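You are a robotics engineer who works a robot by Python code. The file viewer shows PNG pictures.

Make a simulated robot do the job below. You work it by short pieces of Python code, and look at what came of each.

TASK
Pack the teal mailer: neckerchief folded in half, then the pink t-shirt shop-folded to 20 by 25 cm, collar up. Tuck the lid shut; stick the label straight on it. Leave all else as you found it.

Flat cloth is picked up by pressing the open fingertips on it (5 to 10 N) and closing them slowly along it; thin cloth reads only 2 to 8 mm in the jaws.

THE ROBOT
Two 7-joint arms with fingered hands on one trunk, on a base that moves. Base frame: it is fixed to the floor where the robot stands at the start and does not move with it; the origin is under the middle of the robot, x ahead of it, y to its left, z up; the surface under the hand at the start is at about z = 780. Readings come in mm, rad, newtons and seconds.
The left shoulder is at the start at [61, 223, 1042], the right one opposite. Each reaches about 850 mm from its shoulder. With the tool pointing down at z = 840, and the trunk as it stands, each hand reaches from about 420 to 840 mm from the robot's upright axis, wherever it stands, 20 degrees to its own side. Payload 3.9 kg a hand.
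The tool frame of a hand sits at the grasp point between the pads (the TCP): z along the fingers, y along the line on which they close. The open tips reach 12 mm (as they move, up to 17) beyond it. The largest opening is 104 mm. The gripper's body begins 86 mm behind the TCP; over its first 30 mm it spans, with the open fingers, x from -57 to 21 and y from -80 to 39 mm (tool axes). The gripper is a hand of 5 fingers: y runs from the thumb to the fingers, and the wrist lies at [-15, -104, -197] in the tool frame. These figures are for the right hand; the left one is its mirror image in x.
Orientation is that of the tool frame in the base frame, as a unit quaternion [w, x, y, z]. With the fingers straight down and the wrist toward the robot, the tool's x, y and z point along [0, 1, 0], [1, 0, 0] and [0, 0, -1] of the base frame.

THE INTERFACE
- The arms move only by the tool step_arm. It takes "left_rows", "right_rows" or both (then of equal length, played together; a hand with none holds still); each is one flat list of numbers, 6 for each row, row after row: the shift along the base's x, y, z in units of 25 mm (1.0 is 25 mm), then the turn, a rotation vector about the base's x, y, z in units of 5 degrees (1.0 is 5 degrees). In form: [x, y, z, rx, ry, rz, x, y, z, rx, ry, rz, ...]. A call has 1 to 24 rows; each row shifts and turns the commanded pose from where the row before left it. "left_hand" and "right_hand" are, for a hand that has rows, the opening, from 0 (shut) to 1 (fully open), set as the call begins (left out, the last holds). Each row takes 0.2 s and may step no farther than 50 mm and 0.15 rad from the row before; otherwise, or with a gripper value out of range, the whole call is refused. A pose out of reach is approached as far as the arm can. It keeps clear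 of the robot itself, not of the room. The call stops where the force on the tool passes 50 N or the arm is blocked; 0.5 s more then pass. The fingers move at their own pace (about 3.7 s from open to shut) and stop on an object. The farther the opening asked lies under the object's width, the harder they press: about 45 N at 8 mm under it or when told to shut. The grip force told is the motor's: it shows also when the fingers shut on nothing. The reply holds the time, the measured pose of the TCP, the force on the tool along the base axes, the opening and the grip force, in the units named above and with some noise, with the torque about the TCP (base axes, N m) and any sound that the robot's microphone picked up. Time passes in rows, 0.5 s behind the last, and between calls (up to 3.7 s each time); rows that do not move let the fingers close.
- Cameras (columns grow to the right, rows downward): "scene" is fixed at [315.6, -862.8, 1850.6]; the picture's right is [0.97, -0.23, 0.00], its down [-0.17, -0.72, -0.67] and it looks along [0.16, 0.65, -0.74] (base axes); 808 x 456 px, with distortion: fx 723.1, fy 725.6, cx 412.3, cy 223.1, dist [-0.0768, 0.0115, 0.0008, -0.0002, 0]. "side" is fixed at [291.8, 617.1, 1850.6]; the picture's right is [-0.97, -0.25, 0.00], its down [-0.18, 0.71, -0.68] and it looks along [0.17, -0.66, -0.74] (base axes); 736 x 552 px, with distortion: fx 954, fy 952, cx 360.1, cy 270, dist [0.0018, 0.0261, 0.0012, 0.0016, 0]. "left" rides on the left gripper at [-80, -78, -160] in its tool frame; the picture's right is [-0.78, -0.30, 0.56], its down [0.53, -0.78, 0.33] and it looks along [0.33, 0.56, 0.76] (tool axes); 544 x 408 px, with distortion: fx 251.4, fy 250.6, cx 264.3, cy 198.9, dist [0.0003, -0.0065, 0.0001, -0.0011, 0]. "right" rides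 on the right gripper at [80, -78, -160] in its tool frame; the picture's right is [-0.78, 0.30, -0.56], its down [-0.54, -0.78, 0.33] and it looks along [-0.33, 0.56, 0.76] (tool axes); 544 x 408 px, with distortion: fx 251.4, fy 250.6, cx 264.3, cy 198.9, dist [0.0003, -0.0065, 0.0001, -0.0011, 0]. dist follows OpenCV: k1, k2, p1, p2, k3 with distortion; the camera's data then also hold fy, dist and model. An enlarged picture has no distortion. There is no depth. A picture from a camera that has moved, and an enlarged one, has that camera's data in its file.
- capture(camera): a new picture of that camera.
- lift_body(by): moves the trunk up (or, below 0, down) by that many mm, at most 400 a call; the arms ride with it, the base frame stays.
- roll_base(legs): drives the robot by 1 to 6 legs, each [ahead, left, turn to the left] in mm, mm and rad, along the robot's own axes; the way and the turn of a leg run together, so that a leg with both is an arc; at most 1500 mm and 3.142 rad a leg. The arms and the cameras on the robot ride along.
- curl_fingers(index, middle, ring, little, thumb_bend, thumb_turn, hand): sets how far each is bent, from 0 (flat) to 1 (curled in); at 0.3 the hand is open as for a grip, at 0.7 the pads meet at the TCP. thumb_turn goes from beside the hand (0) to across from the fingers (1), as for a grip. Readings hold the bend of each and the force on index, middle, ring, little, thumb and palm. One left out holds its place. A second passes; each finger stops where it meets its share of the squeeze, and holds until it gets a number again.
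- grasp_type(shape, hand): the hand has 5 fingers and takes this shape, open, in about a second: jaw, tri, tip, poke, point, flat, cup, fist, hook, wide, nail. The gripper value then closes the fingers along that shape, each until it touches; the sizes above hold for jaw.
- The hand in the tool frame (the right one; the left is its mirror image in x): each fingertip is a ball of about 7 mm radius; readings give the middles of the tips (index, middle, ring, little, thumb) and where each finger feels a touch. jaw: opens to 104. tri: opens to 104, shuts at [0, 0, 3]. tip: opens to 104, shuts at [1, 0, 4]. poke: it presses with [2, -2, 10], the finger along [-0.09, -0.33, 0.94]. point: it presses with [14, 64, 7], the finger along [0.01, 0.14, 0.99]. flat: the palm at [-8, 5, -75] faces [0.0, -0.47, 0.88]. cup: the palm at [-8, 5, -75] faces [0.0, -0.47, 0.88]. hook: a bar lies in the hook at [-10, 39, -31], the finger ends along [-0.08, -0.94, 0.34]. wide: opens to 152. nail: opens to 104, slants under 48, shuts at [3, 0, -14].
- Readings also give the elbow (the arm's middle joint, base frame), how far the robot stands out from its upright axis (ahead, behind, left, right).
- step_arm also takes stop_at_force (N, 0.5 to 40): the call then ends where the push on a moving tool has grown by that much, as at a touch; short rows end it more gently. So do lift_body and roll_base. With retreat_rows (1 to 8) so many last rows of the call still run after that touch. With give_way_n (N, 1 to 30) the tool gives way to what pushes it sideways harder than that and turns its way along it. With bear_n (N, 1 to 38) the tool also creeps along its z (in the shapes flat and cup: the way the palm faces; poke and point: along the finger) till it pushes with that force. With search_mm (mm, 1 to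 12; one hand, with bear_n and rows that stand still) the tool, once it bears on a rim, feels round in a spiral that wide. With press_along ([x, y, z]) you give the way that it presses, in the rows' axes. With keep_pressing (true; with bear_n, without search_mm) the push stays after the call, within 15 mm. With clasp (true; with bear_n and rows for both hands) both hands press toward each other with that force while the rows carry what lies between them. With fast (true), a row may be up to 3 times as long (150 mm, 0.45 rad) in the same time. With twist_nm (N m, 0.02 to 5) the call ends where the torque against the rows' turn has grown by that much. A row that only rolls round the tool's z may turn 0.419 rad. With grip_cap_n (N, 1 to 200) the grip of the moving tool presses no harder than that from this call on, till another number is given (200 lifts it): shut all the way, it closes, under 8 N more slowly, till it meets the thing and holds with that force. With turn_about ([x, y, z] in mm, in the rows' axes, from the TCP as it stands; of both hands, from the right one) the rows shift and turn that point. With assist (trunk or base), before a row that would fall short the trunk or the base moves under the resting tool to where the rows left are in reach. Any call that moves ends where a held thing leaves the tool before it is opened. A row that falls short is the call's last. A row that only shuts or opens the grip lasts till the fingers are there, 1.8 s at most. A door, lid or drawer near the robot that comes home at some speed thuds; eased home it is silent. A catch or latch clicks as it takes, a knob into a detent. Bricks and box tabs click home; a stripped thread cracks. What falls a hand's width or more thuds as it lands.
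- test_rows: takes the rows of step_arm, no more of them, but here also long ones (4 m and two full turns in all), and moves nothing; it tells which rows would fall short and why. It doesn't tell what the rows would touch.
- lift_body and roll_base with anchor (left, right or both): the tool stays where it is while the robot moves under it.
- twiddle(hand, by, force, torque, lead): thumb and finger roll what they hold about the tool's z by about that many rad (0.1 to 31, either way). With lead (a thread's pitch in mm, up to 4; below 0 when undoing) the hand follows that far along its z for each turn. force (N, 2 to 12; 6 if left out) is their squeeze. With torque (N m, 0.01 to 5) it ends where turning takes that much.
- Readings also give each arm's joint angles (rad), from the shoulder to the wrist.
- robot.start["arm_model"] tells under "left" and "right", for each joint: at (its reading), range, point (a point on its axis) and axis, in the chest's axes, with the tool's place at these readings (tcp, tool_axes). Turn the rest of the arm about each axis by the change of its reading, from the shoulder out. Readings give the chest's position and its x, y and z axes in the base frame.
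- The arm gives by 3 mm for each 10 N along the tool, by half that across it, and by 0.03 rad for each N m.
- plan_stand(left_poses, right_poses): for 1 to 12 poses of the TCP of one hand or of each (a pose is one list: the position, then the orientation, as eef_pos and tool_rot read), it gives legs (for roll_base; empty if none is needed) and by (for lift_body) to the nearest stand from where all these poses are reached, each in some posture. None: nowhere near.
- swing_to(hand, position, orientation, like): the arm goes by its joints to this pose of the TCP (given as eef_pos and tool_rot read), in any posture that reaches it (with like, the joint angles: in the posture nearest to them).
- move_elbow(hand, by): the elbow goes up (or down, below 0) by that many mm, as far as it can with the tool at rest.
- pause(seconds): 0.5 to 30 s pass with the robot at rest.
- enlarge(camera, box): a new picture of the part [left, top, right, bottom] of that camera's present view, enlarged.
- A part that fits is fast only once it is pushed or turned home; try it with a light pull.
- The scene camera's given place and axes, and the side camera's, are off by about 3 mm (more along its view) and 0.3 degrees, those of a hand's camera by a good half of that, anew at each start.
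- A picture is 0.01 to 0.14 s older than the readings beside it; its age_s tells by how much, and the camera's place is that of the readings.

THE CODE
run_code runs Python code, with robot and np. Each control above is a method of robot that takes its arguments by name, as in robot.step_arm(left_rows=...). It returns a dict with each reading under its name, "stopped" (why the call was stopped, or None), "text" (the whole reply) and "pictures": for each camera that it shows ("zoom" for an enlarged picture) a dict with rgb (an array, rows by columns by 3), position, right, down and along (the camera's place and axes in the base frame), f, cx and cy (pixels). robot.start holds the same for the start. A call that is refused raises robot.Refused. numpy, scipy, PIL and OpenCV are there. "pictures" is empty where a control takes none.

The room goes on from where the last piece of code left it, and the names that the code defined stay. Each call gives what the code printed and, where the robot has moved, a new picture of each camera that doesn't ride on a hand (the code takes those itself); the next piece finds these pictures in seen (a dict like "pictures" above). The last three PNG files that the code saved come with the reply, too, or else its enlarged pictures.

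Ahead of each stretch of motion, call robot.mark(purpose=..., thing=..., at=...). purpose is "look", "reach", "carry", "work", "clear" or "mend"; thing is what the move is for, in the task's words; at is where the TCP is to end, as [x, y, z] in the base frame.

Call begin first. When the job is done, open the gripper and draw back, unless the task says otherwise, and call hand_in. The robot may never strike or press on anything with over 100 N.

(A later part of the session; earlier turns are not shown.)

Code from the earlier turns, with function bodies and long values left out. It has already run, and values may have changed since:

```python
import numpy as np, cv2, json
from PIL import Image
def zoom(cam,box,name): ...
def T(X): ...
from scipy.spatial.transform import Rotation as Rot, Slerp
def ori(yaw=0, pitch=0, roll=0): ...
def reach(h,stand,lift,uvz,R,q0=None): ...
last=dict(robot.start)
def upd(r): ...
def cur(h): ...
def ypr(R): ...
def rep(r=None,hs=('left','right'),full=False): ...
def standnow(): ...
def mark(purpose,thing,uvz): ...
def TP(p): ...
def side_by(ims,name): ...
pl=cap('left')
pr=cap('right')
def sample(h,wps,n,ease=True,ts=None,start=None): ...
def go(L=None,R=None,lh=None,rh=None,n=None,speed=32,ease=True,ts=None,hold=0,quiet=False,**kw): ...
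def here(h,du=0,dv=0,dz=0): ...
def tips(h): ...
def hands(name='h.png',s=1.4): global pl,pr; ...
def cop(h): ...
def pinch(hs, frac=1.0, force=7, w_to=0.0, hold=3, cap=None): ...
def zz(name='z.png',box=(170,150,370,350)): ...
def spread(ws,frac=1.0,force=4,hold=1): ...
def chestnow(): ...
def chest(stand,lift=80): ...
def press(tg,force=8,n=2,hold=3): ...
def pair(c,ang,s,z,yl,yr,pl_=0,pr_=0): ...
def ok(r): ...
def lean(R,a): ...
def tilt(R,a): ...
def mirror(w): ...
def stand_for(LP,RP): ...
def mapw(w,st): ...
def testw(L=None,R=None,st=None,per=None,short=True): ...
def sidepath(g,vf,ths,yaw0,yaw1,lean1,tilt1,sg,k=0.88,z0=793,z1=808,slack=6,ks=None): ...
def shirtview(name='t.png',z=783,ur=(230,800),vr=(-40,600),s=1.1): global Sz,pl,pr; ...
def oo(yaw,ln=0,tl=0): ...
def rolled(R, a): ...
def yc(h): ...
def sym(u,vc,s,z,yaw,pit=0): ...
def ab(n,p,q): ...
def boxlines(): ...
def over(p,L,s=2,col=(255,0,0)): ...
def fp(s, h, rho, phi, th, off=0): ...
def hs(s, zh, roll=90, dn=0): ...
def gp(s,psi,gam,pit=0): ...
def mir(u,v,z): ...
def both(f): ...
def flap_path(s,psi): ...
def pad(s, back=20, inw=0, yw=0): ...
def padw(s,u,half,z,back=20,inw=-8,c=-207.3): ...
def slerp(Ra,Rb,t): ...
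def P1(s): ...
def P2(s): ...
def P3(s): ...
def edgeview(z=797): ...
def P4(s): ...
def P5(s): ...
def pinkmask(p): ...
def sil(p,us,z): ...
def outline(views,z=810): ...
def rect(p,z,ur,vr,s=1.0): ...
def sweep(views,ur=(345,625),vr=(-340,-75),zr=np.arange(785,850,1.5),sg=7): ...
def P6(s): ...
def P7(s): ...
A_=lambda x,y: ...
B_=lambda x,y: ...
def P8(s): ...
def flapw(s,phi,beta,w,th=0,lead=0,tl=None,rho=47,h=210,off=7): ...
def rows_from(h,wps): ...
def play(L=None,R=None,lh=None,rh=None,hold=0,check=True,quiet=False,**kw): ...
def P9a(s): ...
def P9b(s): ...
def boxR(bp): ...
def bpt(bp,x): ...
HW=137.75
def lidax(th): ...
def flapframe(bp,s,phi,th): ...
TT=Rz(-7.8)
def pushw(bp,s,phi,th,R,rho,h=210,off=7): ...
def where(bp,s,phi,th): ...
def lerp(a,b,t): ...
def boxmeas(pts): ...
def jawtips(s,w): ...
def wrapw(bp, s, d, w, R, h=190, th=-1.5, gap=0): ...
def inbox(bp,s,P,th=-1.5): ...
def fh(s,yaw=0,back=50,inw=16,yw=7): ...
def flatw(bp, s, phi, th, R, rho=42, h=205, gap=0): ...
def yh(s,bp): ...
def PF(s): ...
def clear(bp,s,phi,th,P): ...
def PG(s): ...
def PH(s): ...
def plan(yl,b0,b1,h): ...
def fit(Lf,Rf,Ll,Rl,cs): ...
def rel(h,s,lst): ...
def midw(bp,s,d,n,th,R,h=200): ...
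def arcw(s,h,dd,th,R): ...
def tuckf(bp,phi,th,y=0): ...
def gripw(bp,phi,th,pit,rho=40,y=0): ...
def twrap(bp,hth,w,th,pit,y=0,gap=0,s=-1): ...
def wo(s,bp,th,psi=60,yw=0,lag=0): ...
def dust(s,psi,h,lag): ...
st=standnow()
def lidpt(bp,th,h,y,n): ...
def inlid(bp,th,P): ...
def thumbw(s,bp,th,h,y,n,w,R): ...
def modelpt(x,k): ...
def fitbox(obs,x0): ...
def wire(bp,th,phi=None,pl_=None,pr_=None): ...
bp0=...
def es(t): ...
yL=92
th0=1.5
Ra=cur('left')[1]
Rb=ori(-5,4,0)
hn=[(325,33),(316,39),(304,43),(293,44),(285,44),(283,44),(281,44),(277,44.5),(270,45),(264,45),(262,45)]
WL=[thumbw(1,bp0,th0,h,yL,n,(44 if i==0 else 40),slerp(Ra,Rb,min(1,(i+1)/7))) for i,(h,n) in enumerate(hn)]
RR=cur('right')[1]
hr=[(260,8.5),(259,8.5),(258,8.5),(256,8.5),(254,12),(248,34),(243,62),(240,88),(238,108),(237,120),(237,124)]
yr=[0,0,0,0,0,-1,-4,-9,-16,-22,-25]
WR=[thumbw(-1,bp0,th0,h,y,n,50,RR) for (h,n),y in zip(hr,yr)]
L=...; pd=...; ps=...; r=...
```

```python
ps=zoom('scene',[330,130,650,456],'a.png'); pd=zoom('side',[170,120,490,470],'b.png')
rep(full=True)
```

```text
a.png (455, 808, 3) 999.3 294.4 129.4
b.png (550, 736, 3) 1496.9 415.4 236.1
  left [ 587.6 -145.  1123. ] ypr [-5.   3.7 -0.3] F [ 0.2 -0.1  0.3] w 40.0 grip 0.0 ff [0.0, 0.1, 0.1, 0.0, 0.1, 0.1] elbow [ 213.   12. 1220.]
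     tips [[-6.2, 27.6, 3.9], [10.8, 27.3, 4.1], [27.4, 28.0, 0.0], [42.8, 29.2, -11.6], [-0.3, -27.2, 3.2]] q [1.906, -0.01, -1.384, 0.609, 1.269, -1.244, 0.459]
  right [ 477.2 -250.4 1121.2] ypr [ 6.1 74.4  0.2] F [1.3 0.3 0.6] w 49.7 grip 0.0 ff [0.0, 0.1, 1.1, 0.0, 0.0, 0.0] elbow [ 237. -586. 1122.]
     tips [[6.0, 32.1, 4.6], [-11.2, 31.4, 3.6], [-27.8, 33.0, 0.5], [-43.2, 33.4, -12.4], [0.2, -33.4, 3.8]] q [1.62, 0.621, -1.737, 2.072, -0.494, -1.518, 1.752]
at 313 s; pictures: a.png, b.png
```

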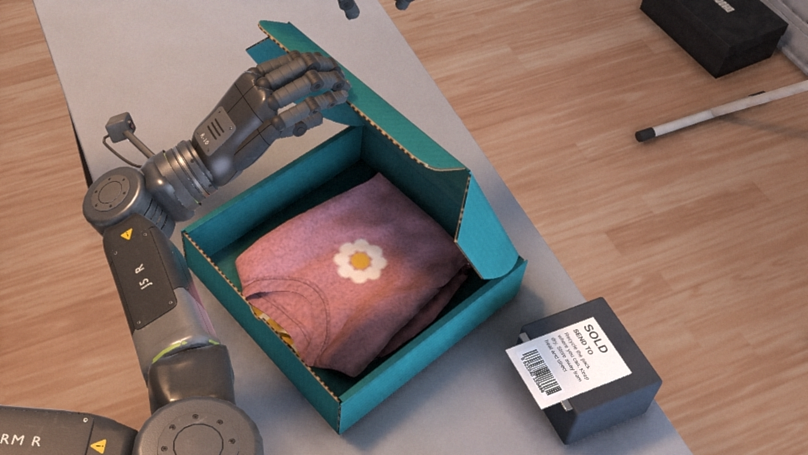

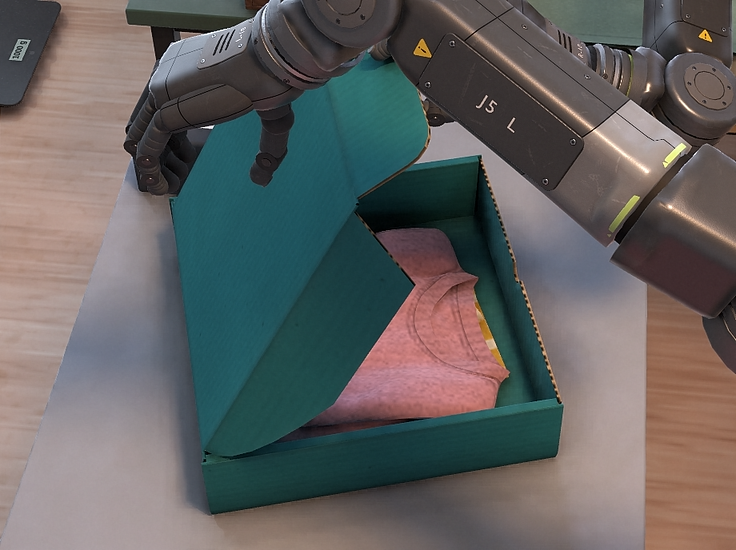

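```python
bp0,th0=fitbox([(pd,'RLt',(202,462)),(pd,'RLb',(210,513)),(pd,'FLt',(563,405)),(pd,'FLb',(558,457)),(pd,'FRt',(481,155)),(ps,'RRt',(527,262)),(ps,'RRb',(521,293)),(ps,'FRt',(340,402)),(ps,'FRb',(338,434)),(ps,'FLt',(183,231)),(pd,'LL',(356,203)),(ps,'LR',(470,172))],[640,-210,20,30])
L=wire(bp0,th0,15,52,66)
Image.fromarray(over(ps,L,1.5)).save('a.png'); Image.fromarray(over(pd,L,1.5)).save('b.png')
side_by([over(pl,L,1.4),over(pr,L,1.4)],'c.png')
print(inlid(bp0,th0,tips('left')),inlid(bp0,th0,tips('right')))
print('centre',bpt(bp0,[-146,0,0]))
```

```text
bp [ 660.2 -218.1   17.7] th 27.4 res [-0.8  0.8  1.2  3.8  0.5 -1.2 -1.2  1.8  0.8 -1.   1.6 -0.8 -3.3  4.3  1.6  3.4  1.2  4.1 -0.4 -0.1 -2.   6.6  2.1  3.1]
[[ 244   75  -99]
 [ 240   91 -105]
 [ 241  106 -113]
 [ 248  120 -124]
 [ 263  102  -55]] [[337  28  17]
 [339  11  21]
 [344  -4  25]
 [354 -17  37]
 [290  26  63]]
centre [ 521.06995988 -262.42137884    0.        ]
at 313 s; pictures: a.png, b.png, c.png
```

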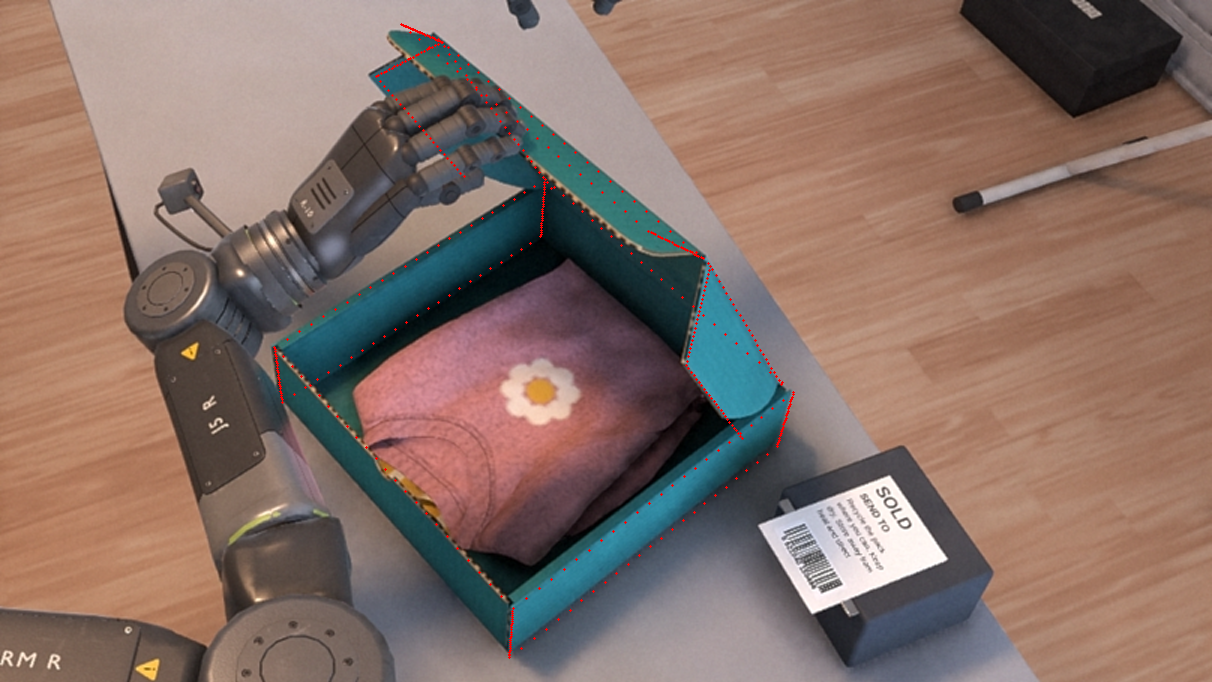

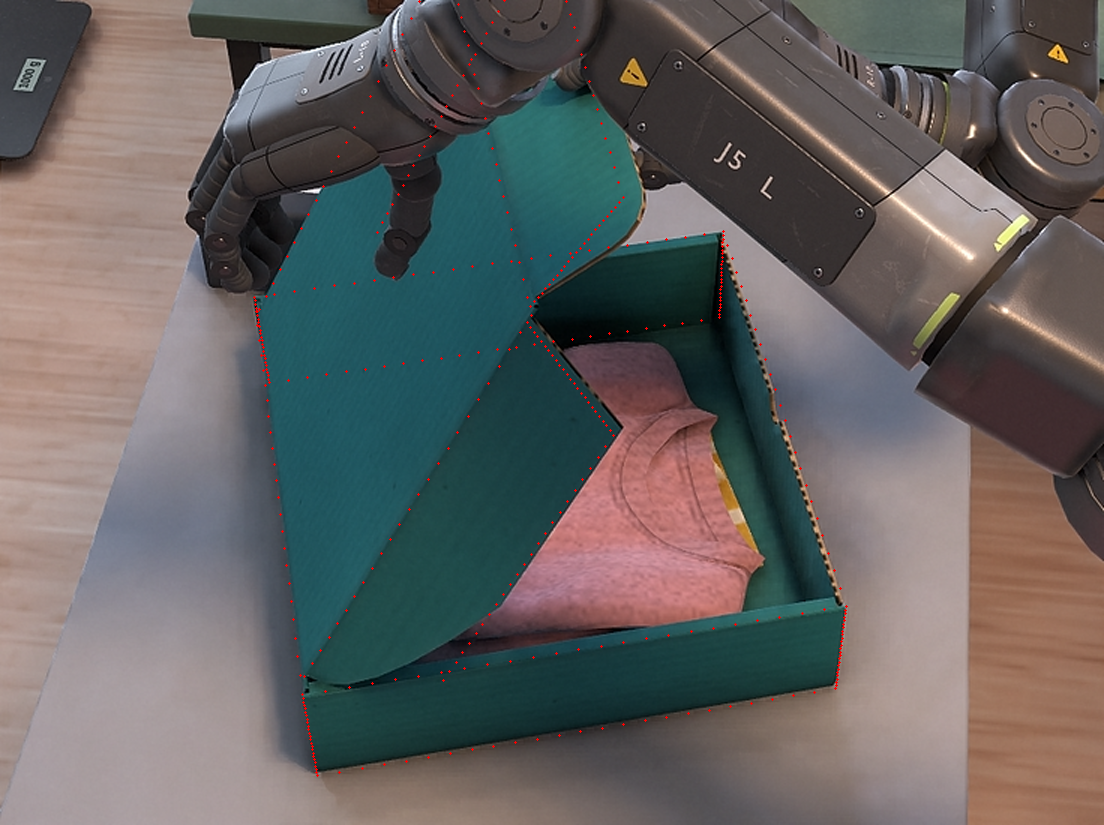

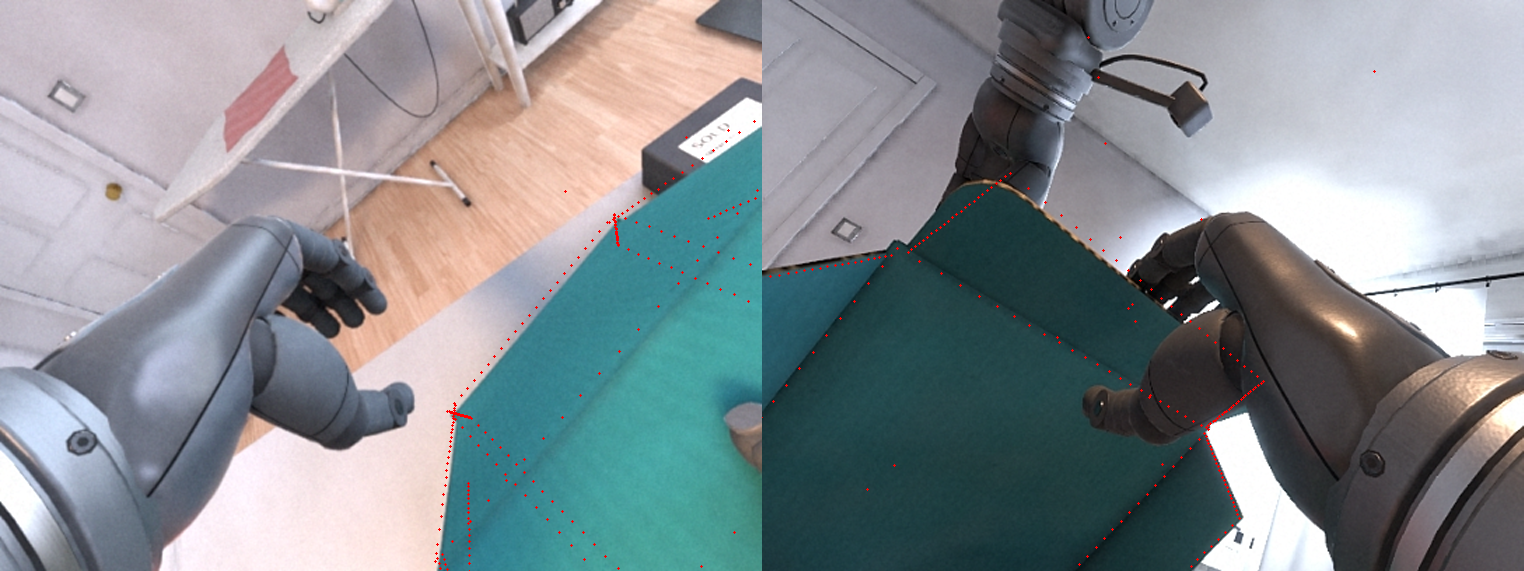

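```python
def edgew(bp,th,phi,pit,rho=52,y=0,yw=0,off=0):
    p=np.radians(phi); R=ori(bp[2]+yw,pit,0)
    P=lidpt(bp,th,284+rho*np.cos(p)+off*np.sin(p),y,rho*np.sin(p)-off*np.cos(p))
    return (tuple(P-(TT@R)@np.array([0,0,3.2])),R)
def wallw(bp,x=-220,z=838,pit=25,dy=0): return (tuple(bpt(bp,[x,143.5+dy,z])),ori(bp[2]-90,pit,0))
WR1=[edgew(bp0,27,33,68,52,2)]
WR2=[edgew(bp0,th,ph,pit,52,2) for th,ph,pit in ((12,36,58),(-2,48,56),(-10,70,63),(-14,100,80),(-16,126,92))]
for w in WR1+WR2: print(np.round(w[0]),ypr(w[1]))
WL1=[((575,-45,1125),ori(-20,12,0)),((470,-25,1000),ori(-55,25,0)),wallw(bp0,z=892,dy=8),wallw(bp0)]
testw(WL1,None); testw(None,WR1+WR2)
q=np.array(last['right_joint angles'])
for w in WR1+WR2:
    q,ep,er,pts=reach('right',st,80,w[0],w[1],q); print(q.round(2),round(ep,1),round(er,2))
print(robot.start['arm_model']['right']['range'] if 'range' in robot.start['arm_model']['right'] else robot.start['arm_model']['right'].keys())
```

```text
[ 491. -270. 1139.] [17.7 68.   0. ]
[ 564. -247. 1173.] [17.7 58.   0. ]
[ 631. -225. 1181.] [17.7 56.   0. ]
[ 661. -216. 1166.] [17.7 63.   0. ]
[ 673. -212. 1139.] [17.7 80.   0. ]
[ 685. -208. 1114.] [17.7 92.   0. ]
per 6 | every row is in reach
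per 4 | every row is in reach
[ 1.73  0.83 -1.71  2.08 -0.34 -1.1   1.82] 0.0 0.0
[ 1.89  0.67 -1.71  1.76  0.06 -0.87  1.67] 0.0 0.0
[ 1.9   0.51 -1.72  1.42  0.14 -0.69  1.63] 0.2 0.04
[ 1.75  0.44 -1.63  1.27 -0.19 -0.64  1.79] 0.2 0.04
[ 1.49  0.36 -1.47  1.12 -0.95 -0.72  2.25] 0.0 0.0
[ 1.41  0.21 -1.51  0.78 -1.37 -0.91  2.66] 0.2 0.01
[[-1.15192, 2.96706], [-0.40143, 2.56563], [-2.56563, 2.56563], [0.03491, 2.51327], [-2.86234, 2.86234], [-2.00713, 2.00713], [-3.00197, 3.00197]]
at 313 s; pictures: scene, side
```

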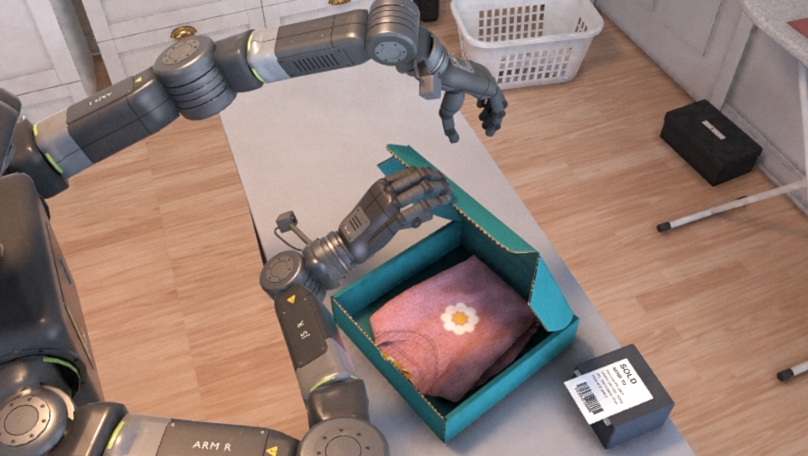

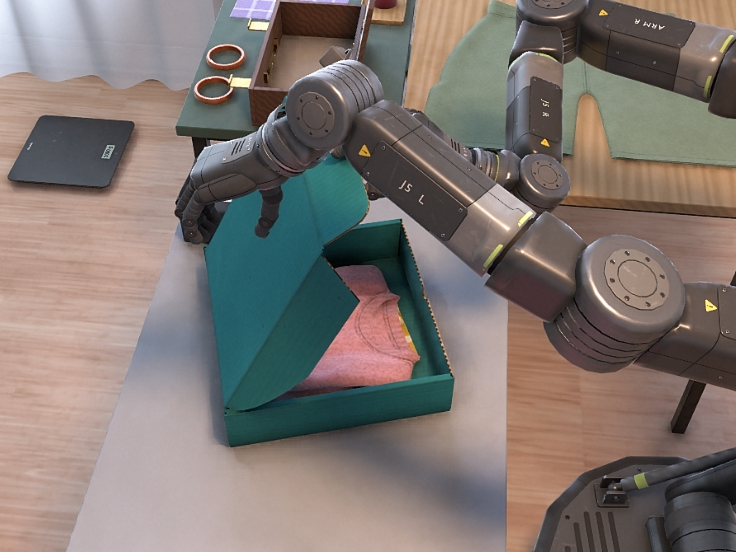

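```python
def handpts(s,w):
    t=jawtips(s,w); P=[];Rr=[]
    for i in range(4):
        k=np.array([t[i][0],22,-78.]); m=np.array([t[i][0],max(t[i][1]+14,30),-35.])
        for a,b in ((t[i],m),(m,k)):
            for f in (0,.5): P.append(a*(1-f)+b*f); Rr.append(7.5 if (a is t[i] and f==0) else 9)
    m=np.array([-4*s,t[4][1]-15,-35.]); k=np.array([-6*s,-48,-85.])
    for a,b,r0,r1 in ((t[4],m,7.5,9.5),(m,k,12,14)): P+= [a,(a+b)/2]; Rr+=[r0,r1]
    for x in (-5,20,42):
        for y,z in ((18,-88),(-15,-110),(-50,-125)): P.append(np.array([x*s,y,z])); Rr.append(18)
    P+=[np.array([15*s,-80,-160.]),np.array([15*s,-104,-197.]),np.array([-80*s,-78,-160.]),np.array([-40*s,-80,-165.])]; Rr+=[36,45,22,10]
    return np.array(P),np.array(Rr)
def boxcloud(bp,th,phi,aL,aR,walls=True):
    C=[lidpt(bp,th,h,y,0) for h in np.arange(0,285,8) for y in np.linspace(-HW,HW,36)]
    c,s=np.cos(np.radians(phi)),np.sin(np.radians(phi))
    C+=[lidpt(bp,th,284+r*c,y,r*s) for r in np.linspace(0,67,10) for y in np.linspace(-131,131,34)]
    for s_,a in ((1,aL),(-1,aR)):
        c,s=np.cos(np.radians(a)),np.sin(np.radians(a))
        C+=[lidpt(bp,th,h,s_*(HW+r*c),r*s) for r in np.linspace(0,62,9) for h in np.linspace(8+50*(r/62)**3,278-23*r/62,32)]
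    if walls:
        for z in (800,820,840,859):
            C+=[bpt(bp,[x,s_*y,z]) for x in np.linspace(-294,2,38) for s_ in (1,-1) for y in (138,149)]+[bpt(bp,[x,y,z]) for x in (-292,1) for y in np.linspace(-149,149,38)]
    return np.array(C)
from scipy.spatial import cKDTree
def gaps(s,poses,ws,C):
    tr=cKDTree(C); out=[]
    for (p,R),w in zip(poses,ws):
        P,r=handpts(s,w); d=tr.query(np.array(p)+P@(TT@R).T)[0]-r; out.append((int(d.min()),int(d.argmin())))
    return out
def poses(h,W,n,ease=True,ts=None):
    X,Q=sample(h,W,n,ease,ts); return [(T(x),q) for x,q in zip(X,Q)]
WL1=[((570,-48,1120),ori(-20,10,0)),((465,-45,1005),ori(-55,18,0)),wallw(bp0,z=895,dy=10,pit=16),wallw(bp0,pit=16)]
C=boxcloud(bp0,27,30,52,66)
print(gaps(1,poses('left',WL1,16),[40]*17,C))
print(gaps(1,[wallw(bp0,pit=16)],[11],C))
```

```text
[(44, 17), (48, 17), (53, 17), (64, 17), (80, 16), (86, 16), (71, 0), (43, 0), (18, 0), (7, 2), (-4, 14), (6, 26), (28, 26), (23, 4), (11, 4), (10, 8), (9, 12)]
[(-2, 8)]
at 313 s; pictures: none, as the robot has not moved
```

```python
WL1=[((560,-42,1110),ori(-22,10,0)),((440,-40,985),ori(-58,18,0)),wallw(bp0,z=890,dy=12,pit=16),wallw(bp0,pit=16)]
g=gaps(1,poses('left',WL1,14),[40]*15,C); print(g)
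Xl=poses('left',WL1,14)[1:]; Xr=poses('right',WR1,8)[1:]; Xr+= [Xr[-1]]*6
if min(x[0] for x in g)>5:
    mark('mend','teal mailer (hold its side wall) and the tuck flap',WL1[-1][0])
    r=play(Xl,Xr,rh=0,grip_cap_n=24)
    ps=zoom('scene',[330,130,650,456],'a.png'); pd=zoom('side',[170,120,490,470],'b.png'); hands('c.png')
    L=wire(bp0,27,33,52,66)
    Image.fromarray(over(ps,L,1.3)).save('a.png'); Image.fromarray(over(pd,L,1.3)).save('b.png')
    side_by([over(pl,L,1.4),over(pr,L,1.4)],'c.png')
```

```text
[(44, 17), (48, 17), (52, 17), (67, 17), (85, 16), (76, 0), (48, 0), (22, 0), (25, 6), (8, 14), (15, 26), (29, 4), (12, 4), (9, 8), (9, 12)]
Traceback (most recent call last):
  File "code157", line 6, in <module>
    r=play(Xl,Xr,rh=0,grip_cap_n=24)
  File "code106", line 12, in play
    r=upd(robot.step_arm(**a,**kw))
          ~~~~~~~~~~~~~~^^^^^^^^^^
Refused: row 6 steps farther than a row can; nothing moved
at 313 s; pictures: scene, side
```

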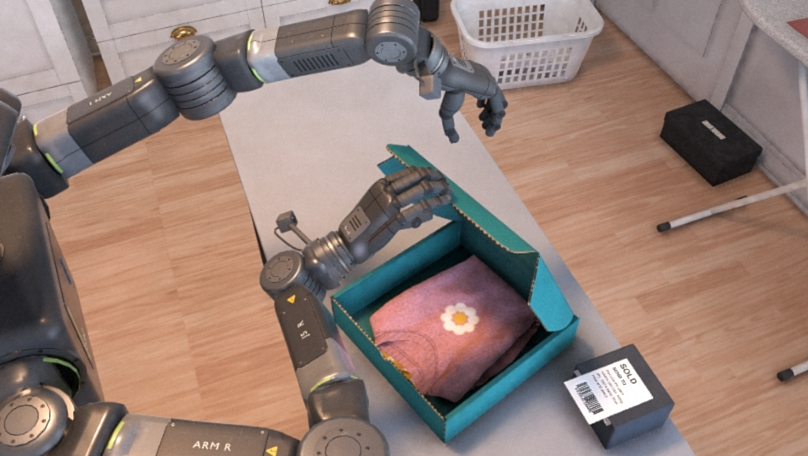

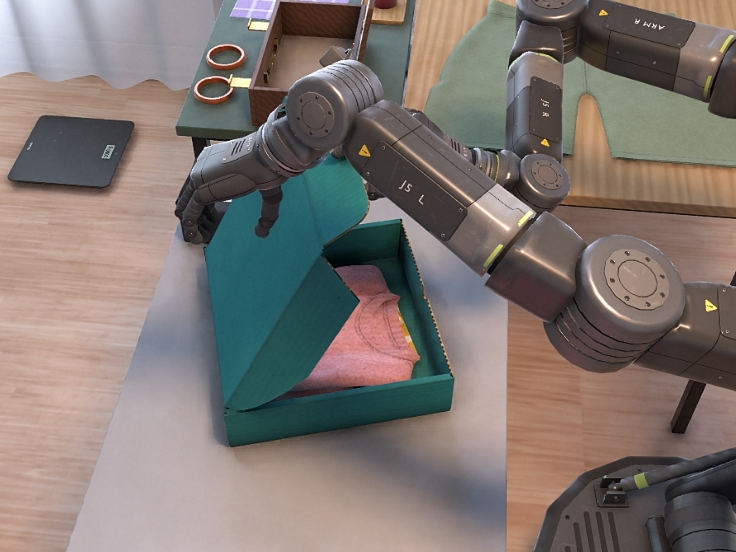

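```python
WL1=[((556,-38,1108),ori(-22,10,0)),((432,-36,980),ori(-58,18,0)),wallw(bp0,z=888,dy=12,pit=16),wallw(bp0,pit=16)]
n=18
g=gaps(1,poses('left',WL1,n),[40]*(n+1),C); print(g)
Xl=poses('left',WL1,n)[1:]; Xr=poses('right',WR1,8)[1:]; Xr+= [Xr[-1]]*(n-8)
def look(bp,th,phi=None,aL=None,aR=None,sb=[330,130,650,456],db=[170,120,490,470]):
    global ps,pd
    ps=zoom('scene',sb,'a.png'); pd=zoom('side',db,'b.png'); hands('c.png')
    L=wire(bp,th,phi,aL,aR)
    Image.fromarray(over(ps,L,1.3)).save('a.png'); Image.fromarray(over(pd,L,1.3)).save('b.png')
    side_by([over(pl,L,1.4),over(pr,L,1.4)],'c.png')
if min(x[0] for x in g)>5:
    mark('mend','teal mailer (hold its side wall) and the tuck flap',WL1[-1][0])
    r=play(Xl,Xr,rh=0,grip_cap_n=24)
    look(bp0,27,33,52,66)
```

```text
[(44, 17), (47, 17), (49, 17), (56, 17), (69, 17), (84, 16), (86, 0), (65, 0), (45, 0), (27, 0), (31, 2), (25, 14), (18, 14), (17, 26), (32, 4), (17, 4), (9, 0), (9, 8), (9, 12)]
Traceback (most recent call last):
  File "code158", line 13, in <module>
    r=play(Xl,Xr,rh=0,grip_cap_n=24)
  File "code106", line 12, in play
    r=upd(robot.step_arm(**a,**kw))
          ~~~~~~~~~~~~~~^^^^^^^^^^
Refused: row 9 steps farther than a row can; nothing moved
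at 313 s; pictures: scene, side
```

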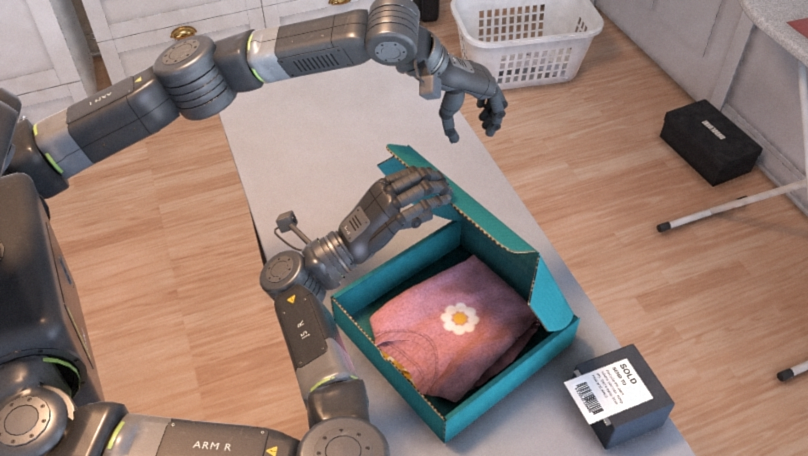

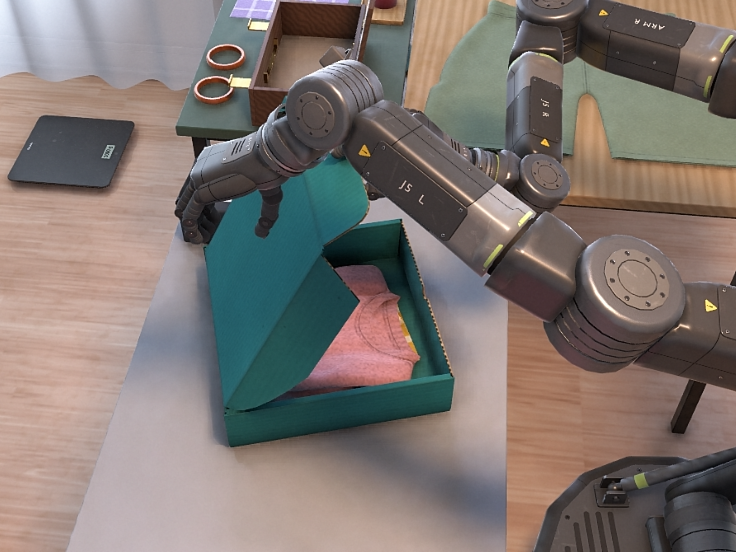

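```python
def maxstep(X):
    return max(np.linalg.norm(np.array(a[0])-np.array(b[0])) for a,b in zip(X,X[1:])),max(np.degrees(Rot.from_matrix(a[1]@b[1].T).magnitude()) for a,b in zip(X,X[1:]))
def auto(h,W,n=4,lim=48,ts=None):
    while True:
        X=poses(h,W,n,True,ts); a,b=maxstep(X)
        if a<=lim and b<=8.3: return X[1:]
        n+=1
Xl=auto('left',WL1); n=len(Xl); print(n)
Xr=poses('right',WR1,8)[1:]; Xr+= [Xr[-1]]*(n-8)
if n<=24:
    r=play(Xl,Xr,rh=0,grip_cap_n=24)
    look(bp0,27,33,52,66)
```

```text
20
t 318.4 stopped: None
   right_touch : [[6.9, 16.1, 2.2], [-11.3, 15.4, 1.0], [-27.3, 16.5, -2.3], None, [2.2, 13.4, -1.0]]
   left joints allow a turn about the tool's z of : [2.269, -3.491]
   right joints allow a turn about the tool's z of : [1.745, -5.585]
  left [ 406.  -148.2  838.3] ypr [-72.2  16.2   0.1] F [ 0.2 -0.1 -0.3] w 40.0 grip 0.1 ff [0.0, 0.0, 0.0, 0.1, 0.1, 0.0] elbow [ 133.  191. 1005.]
  right [ 489.9 -269.6 1140.3] ypr [17.4 68.3 -0. ] F [-0.3  0.5  2.5] w 15.5 grip 23.7 ff [11.1, 2.3, 2.2, 0.0, 14.0, 0.0] elbow [ 201. -641. 1145.]
a.png (455, 808, 3) 999.3 294.4 129.4
b.png (550, 736, 3) 1496.9 415.4 236.1
at 318 s; pictures: scene, side, a.png, b.png, c.png
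```

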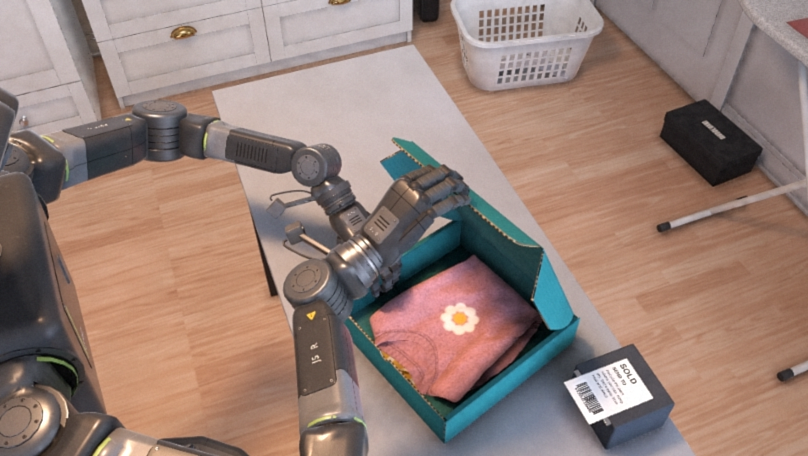

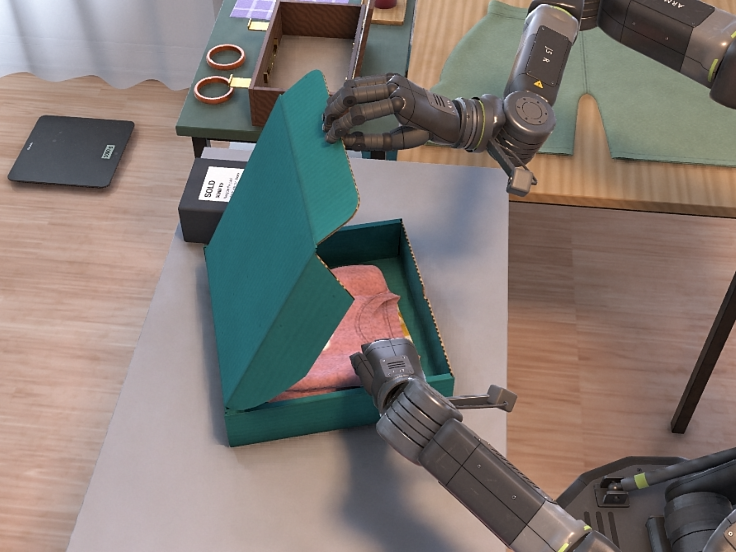

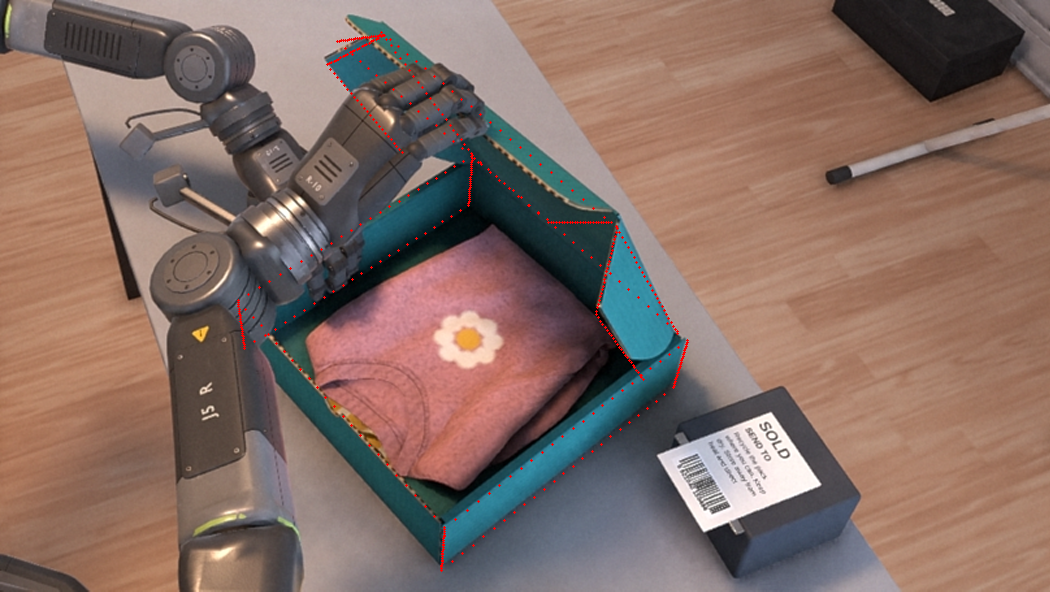

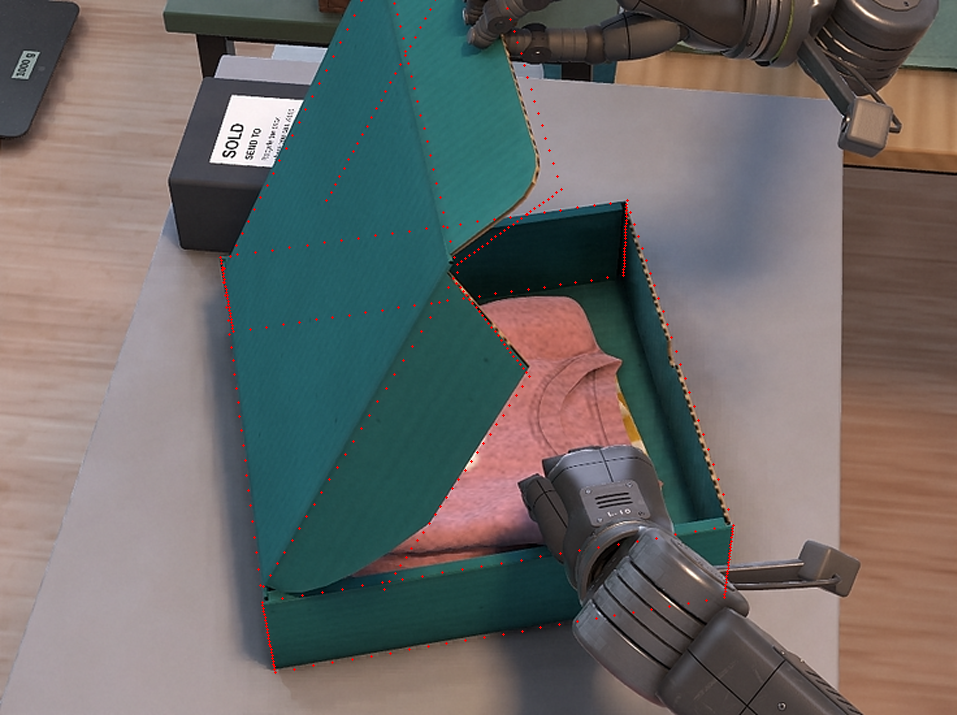

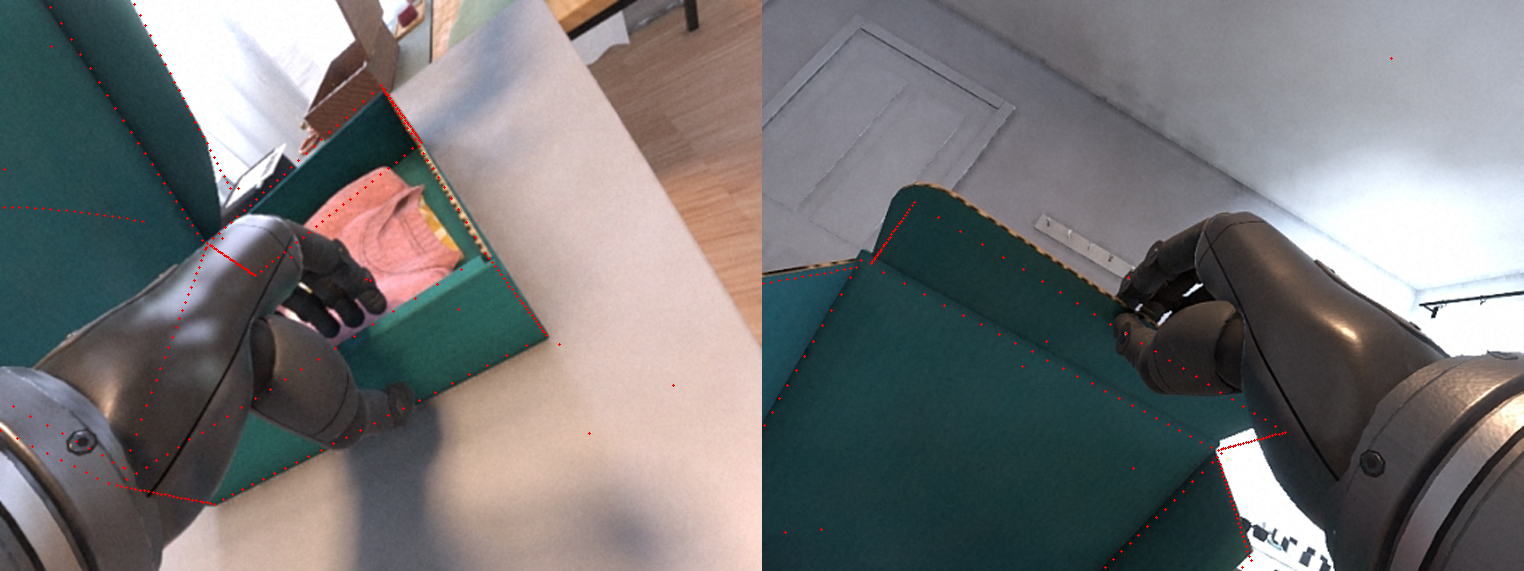

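```python
mark('mend','teal mailer (hold its side wall)',here('left')[0])
r=upd(robot.step_arm(left_rows=[0.]*6,left_hand=0.0,grip_cap_n=24)); rep(r,full=True)
print(inlid(bp0,26.2,tips('right')))
p,R=cur('right'); pin=np.array([3,14.5,0.]); print(inlid(bp0,26.2,T(p+R@pin)))
ps=zoom('scene',[330,130,650,456],'a.png'); pd=zoom('side',[230,50,430,250],'b.png'); hands('c.png')
```

```text
t 320.6 stopped: None
   left_mean force : [0.39, -0.57, -0.1]
   left_touch : [[-7.1, 0.6, 2.1], [9.8, 0.8, 2.4], [27.6, 2.2, -1.3], [42.6, 4.7, -13.2], [-1.0, -9.6, 3.0]]
   right_mean force : [-0.63, 0.36, 2.5]
   right_touch : [[5.3, 16.0, 2.1], [-10.9, 15.4, 1.5], [-27.1, 16.4, -1.9], None, [0.9, 13.6, -0.6]]
   left joints allow a turn about the tool's z of : [2.269, -3.491]
  left [ 406.4 -147.9  838.1] ypr [-72.7  16.    0.3] F [ 0.8 -1.7  0. ] w 5.0 grip 24.4 ff [10.9, 5.4, 3.8, 4.2, 22.6, 0.1] elbow [ 133.  191. 1005.]
     tips [[-6.2, 5.6, 3.5], [10.2, 5.6, 2.8], [26.9, 6.8, 1.2], [43.0, 9.7, -12.2], [-1.6, -13.6, 2.6]] q [1.154, 0.574, -1.234, 1.471, 1.756, -0.826, -0.784]
  right [ 489.4 -268.9 1140.3] ypr [17.6 68.3 -0.1] F [-1.1  1.1  2.7] w 13.7 grip 23.8 ff [11.8, 3.1, 2.7, 0.1, 16.0, 0.1] elbow [ 201. -641. 1145.]
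     tips [[5.3, 19.8, 3.8], [-10.5, 20.7, 3.1], [-26.9, 21.7, -0.2], [-41.3, 21.4, -11.4], [0.6, 9.0, -1.9]] q [1.702, 0.82, -1.695, 2.091, -0.354, -1.112, 1.81]
[[341   9  18]
 [343  -7  18]
 [346 -23  20]
 [354 -38  27]
 [339   4  30]]
[[341   6  25]]
a.png (455, 808, 3) 999.3 294.4 129.4
b.png (550, 736, 3) 2617.4 450.8 605.3
at 321 s; pictures: scene, side, a.png, b.png, c.png
```

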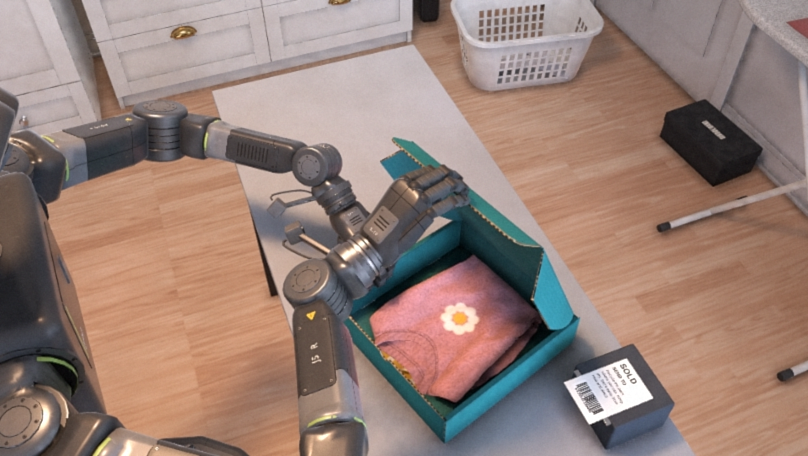

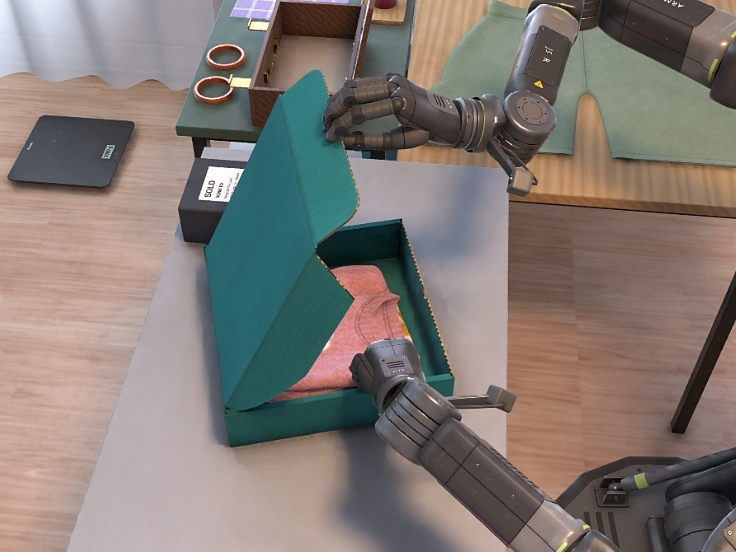

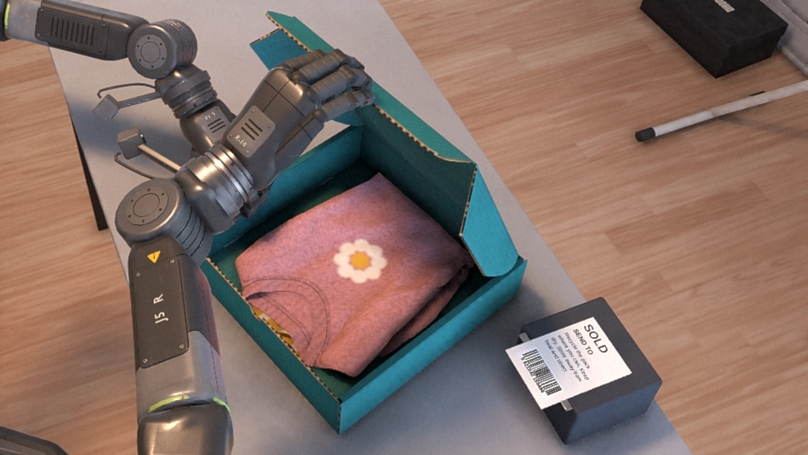

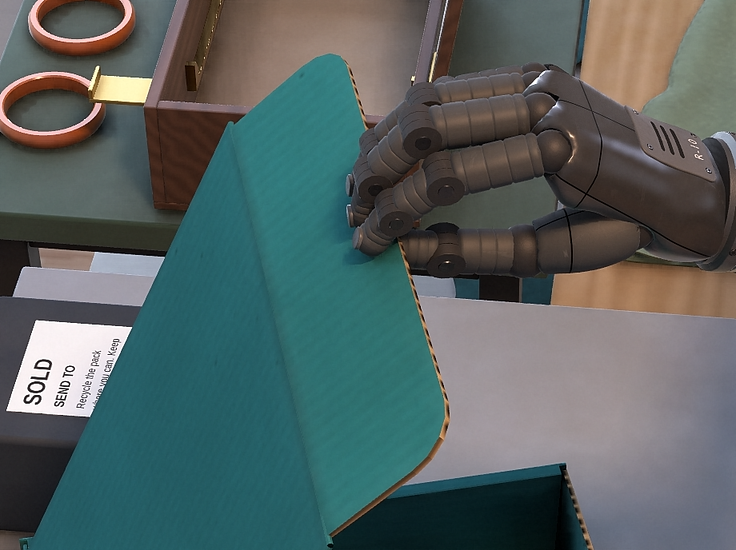

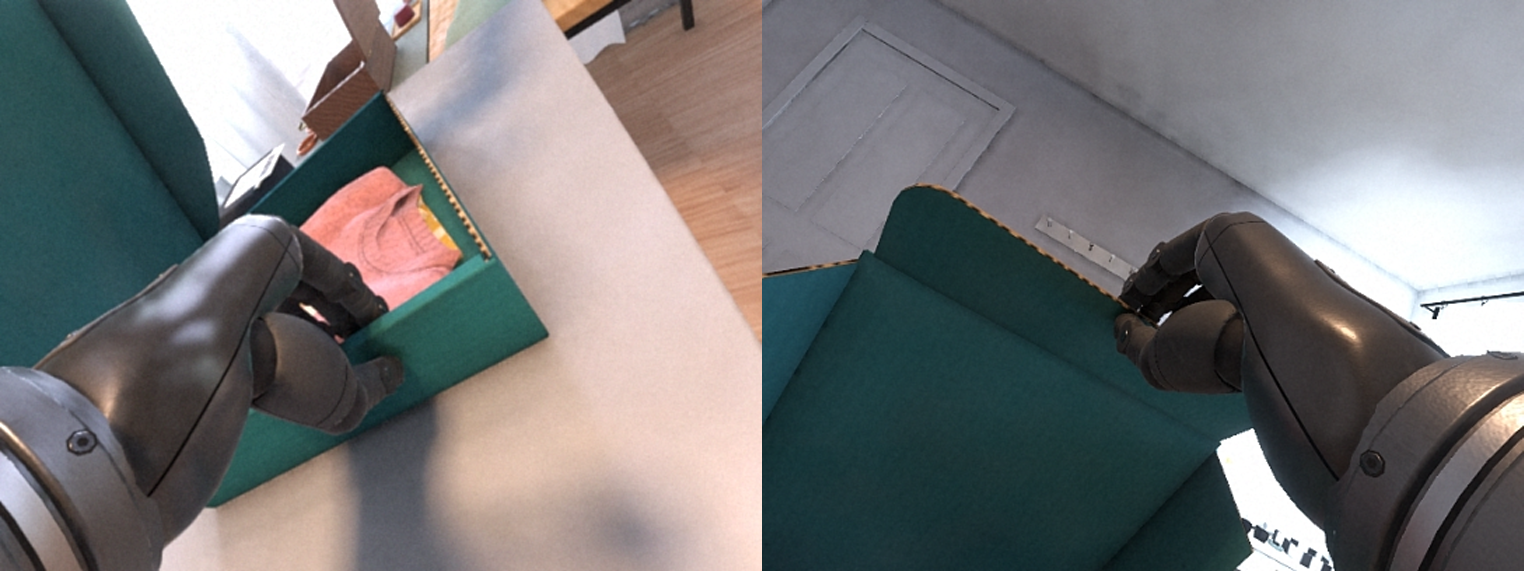

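```python
def edgew(bp,th,phi,pit,rho=59,y=6,pin=np.array([3,14.5,0.5])):
    p=np.radians(phi); R=ori(bp[2],pit,0)
    P=lidpt(bp,th,284+rho*np.cos(p),y,rho*np.sin(p))
    return (tuple(P-(TT@R)@pin),R)
WR2=[edgew(bp0,th,ph,pit) for th,ph,pit in ((13,32,62),(-1,48,60),(-10,73,69),(-15,100,85),(-17,125,98))]
for w in WR2: print(np.round(w[0]),ypr(w[1]))
Xr=poses('right',WR2,16)[1:]; print(maxstep(Xr))
mark('work','mailer lid: crease the tuck flap',WR2[-1][0])
r=play(None,Xr)
rep(None,full=True)
look(bp0,-17,125,52,66,sb=[330,60,680,456],db=[130,60,490,470])
```

```text
[ 552. -249. 1165.] [17.7 62.   0. ]
[ 616. -229. 1171.] [17.7 60.   0. ]
[ 651. -218. 1152.] [17.7 69.   0. ]
[ 672. -211. 1124.] [17.7 85.   0. ]
[ 686. -207. 1098.] [17.7 98.  -0. ]
(np.float64(30.089366892641635), np.float64(6.609133226656557))
t 324.3 stopped: None
   left_touch : [[-6.6, 1.0, 2.0], [9.5, 1.7, 1.0], [27.1, 2.1, -0.6], [43.6, 4.5, -13.3], [-1.1, -8.9, 3.1]]
   right_touch : [[4.7, 15.6, 4.3], [-10.6, 15.7, 3.8], [-27.4, 16.3, 0.6], None, [1.3, 11.4, -1.5]]
   right joints allow a turn about the tool's z of : [2.443, -2.443]
  right [ 687.1 -205.5 1099.8] ypr [18.  98.1  0. ] F [-1.1  1.3  5.4] w 13.7 grip 23.7 ff [13.2, 3.3, 1.6, 0.0, 12.6, 0.1] elbow [ 258. -409. 1050.]
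  left [ 406.6 -147.7  839.2] ypr [-72.7  16.1   0.2] F [ 1.7 -3.1 -0.1] w 4.3 grip 24.0 ff [11.0, 4.8, 4.4, 5.8, 22.8, 0.1] elbow [ 134.  191. 1005.]
     tips [[-6.2, 5.6, 3.5], [9.9, 6.4, 3.6], [26.3, 6.8, 0.1], [43.0, 9.7, -12.2], [-1.6, -13.6, 2.6]] q [1.157, 0.574, -1.234, 1.471, 1.756, -0.829, -0.782]
  right [ 687.1 -205.5 1099.8] ypr [18.  98.1  0. ] F [-1.1  1.3  5.4] w 13.7 grip 23.7 ff [13.2, 3.3, 1.6, 0.0, 12.6, 0.1] elbow [ 258. -409. 1050.]
     tips [[5.3, 19.8, 3.8], [-10.4, 20.6, 2.6], [-27.3, 21.2, 0.0], [-41.3, 21.4, -11.4], [0.9, 6.1, -1.5]] q [1.393, 0.063, -1.653, 0.487, -1.422, -1.077, 2.894]
a.png (455, 808, 3) 820.2 320.7 187.2
b.png (550, 736, 3) 1277.4 435.3 282.1
at 324 s; pictures: scene, side, a.png, b.png, c.png
```

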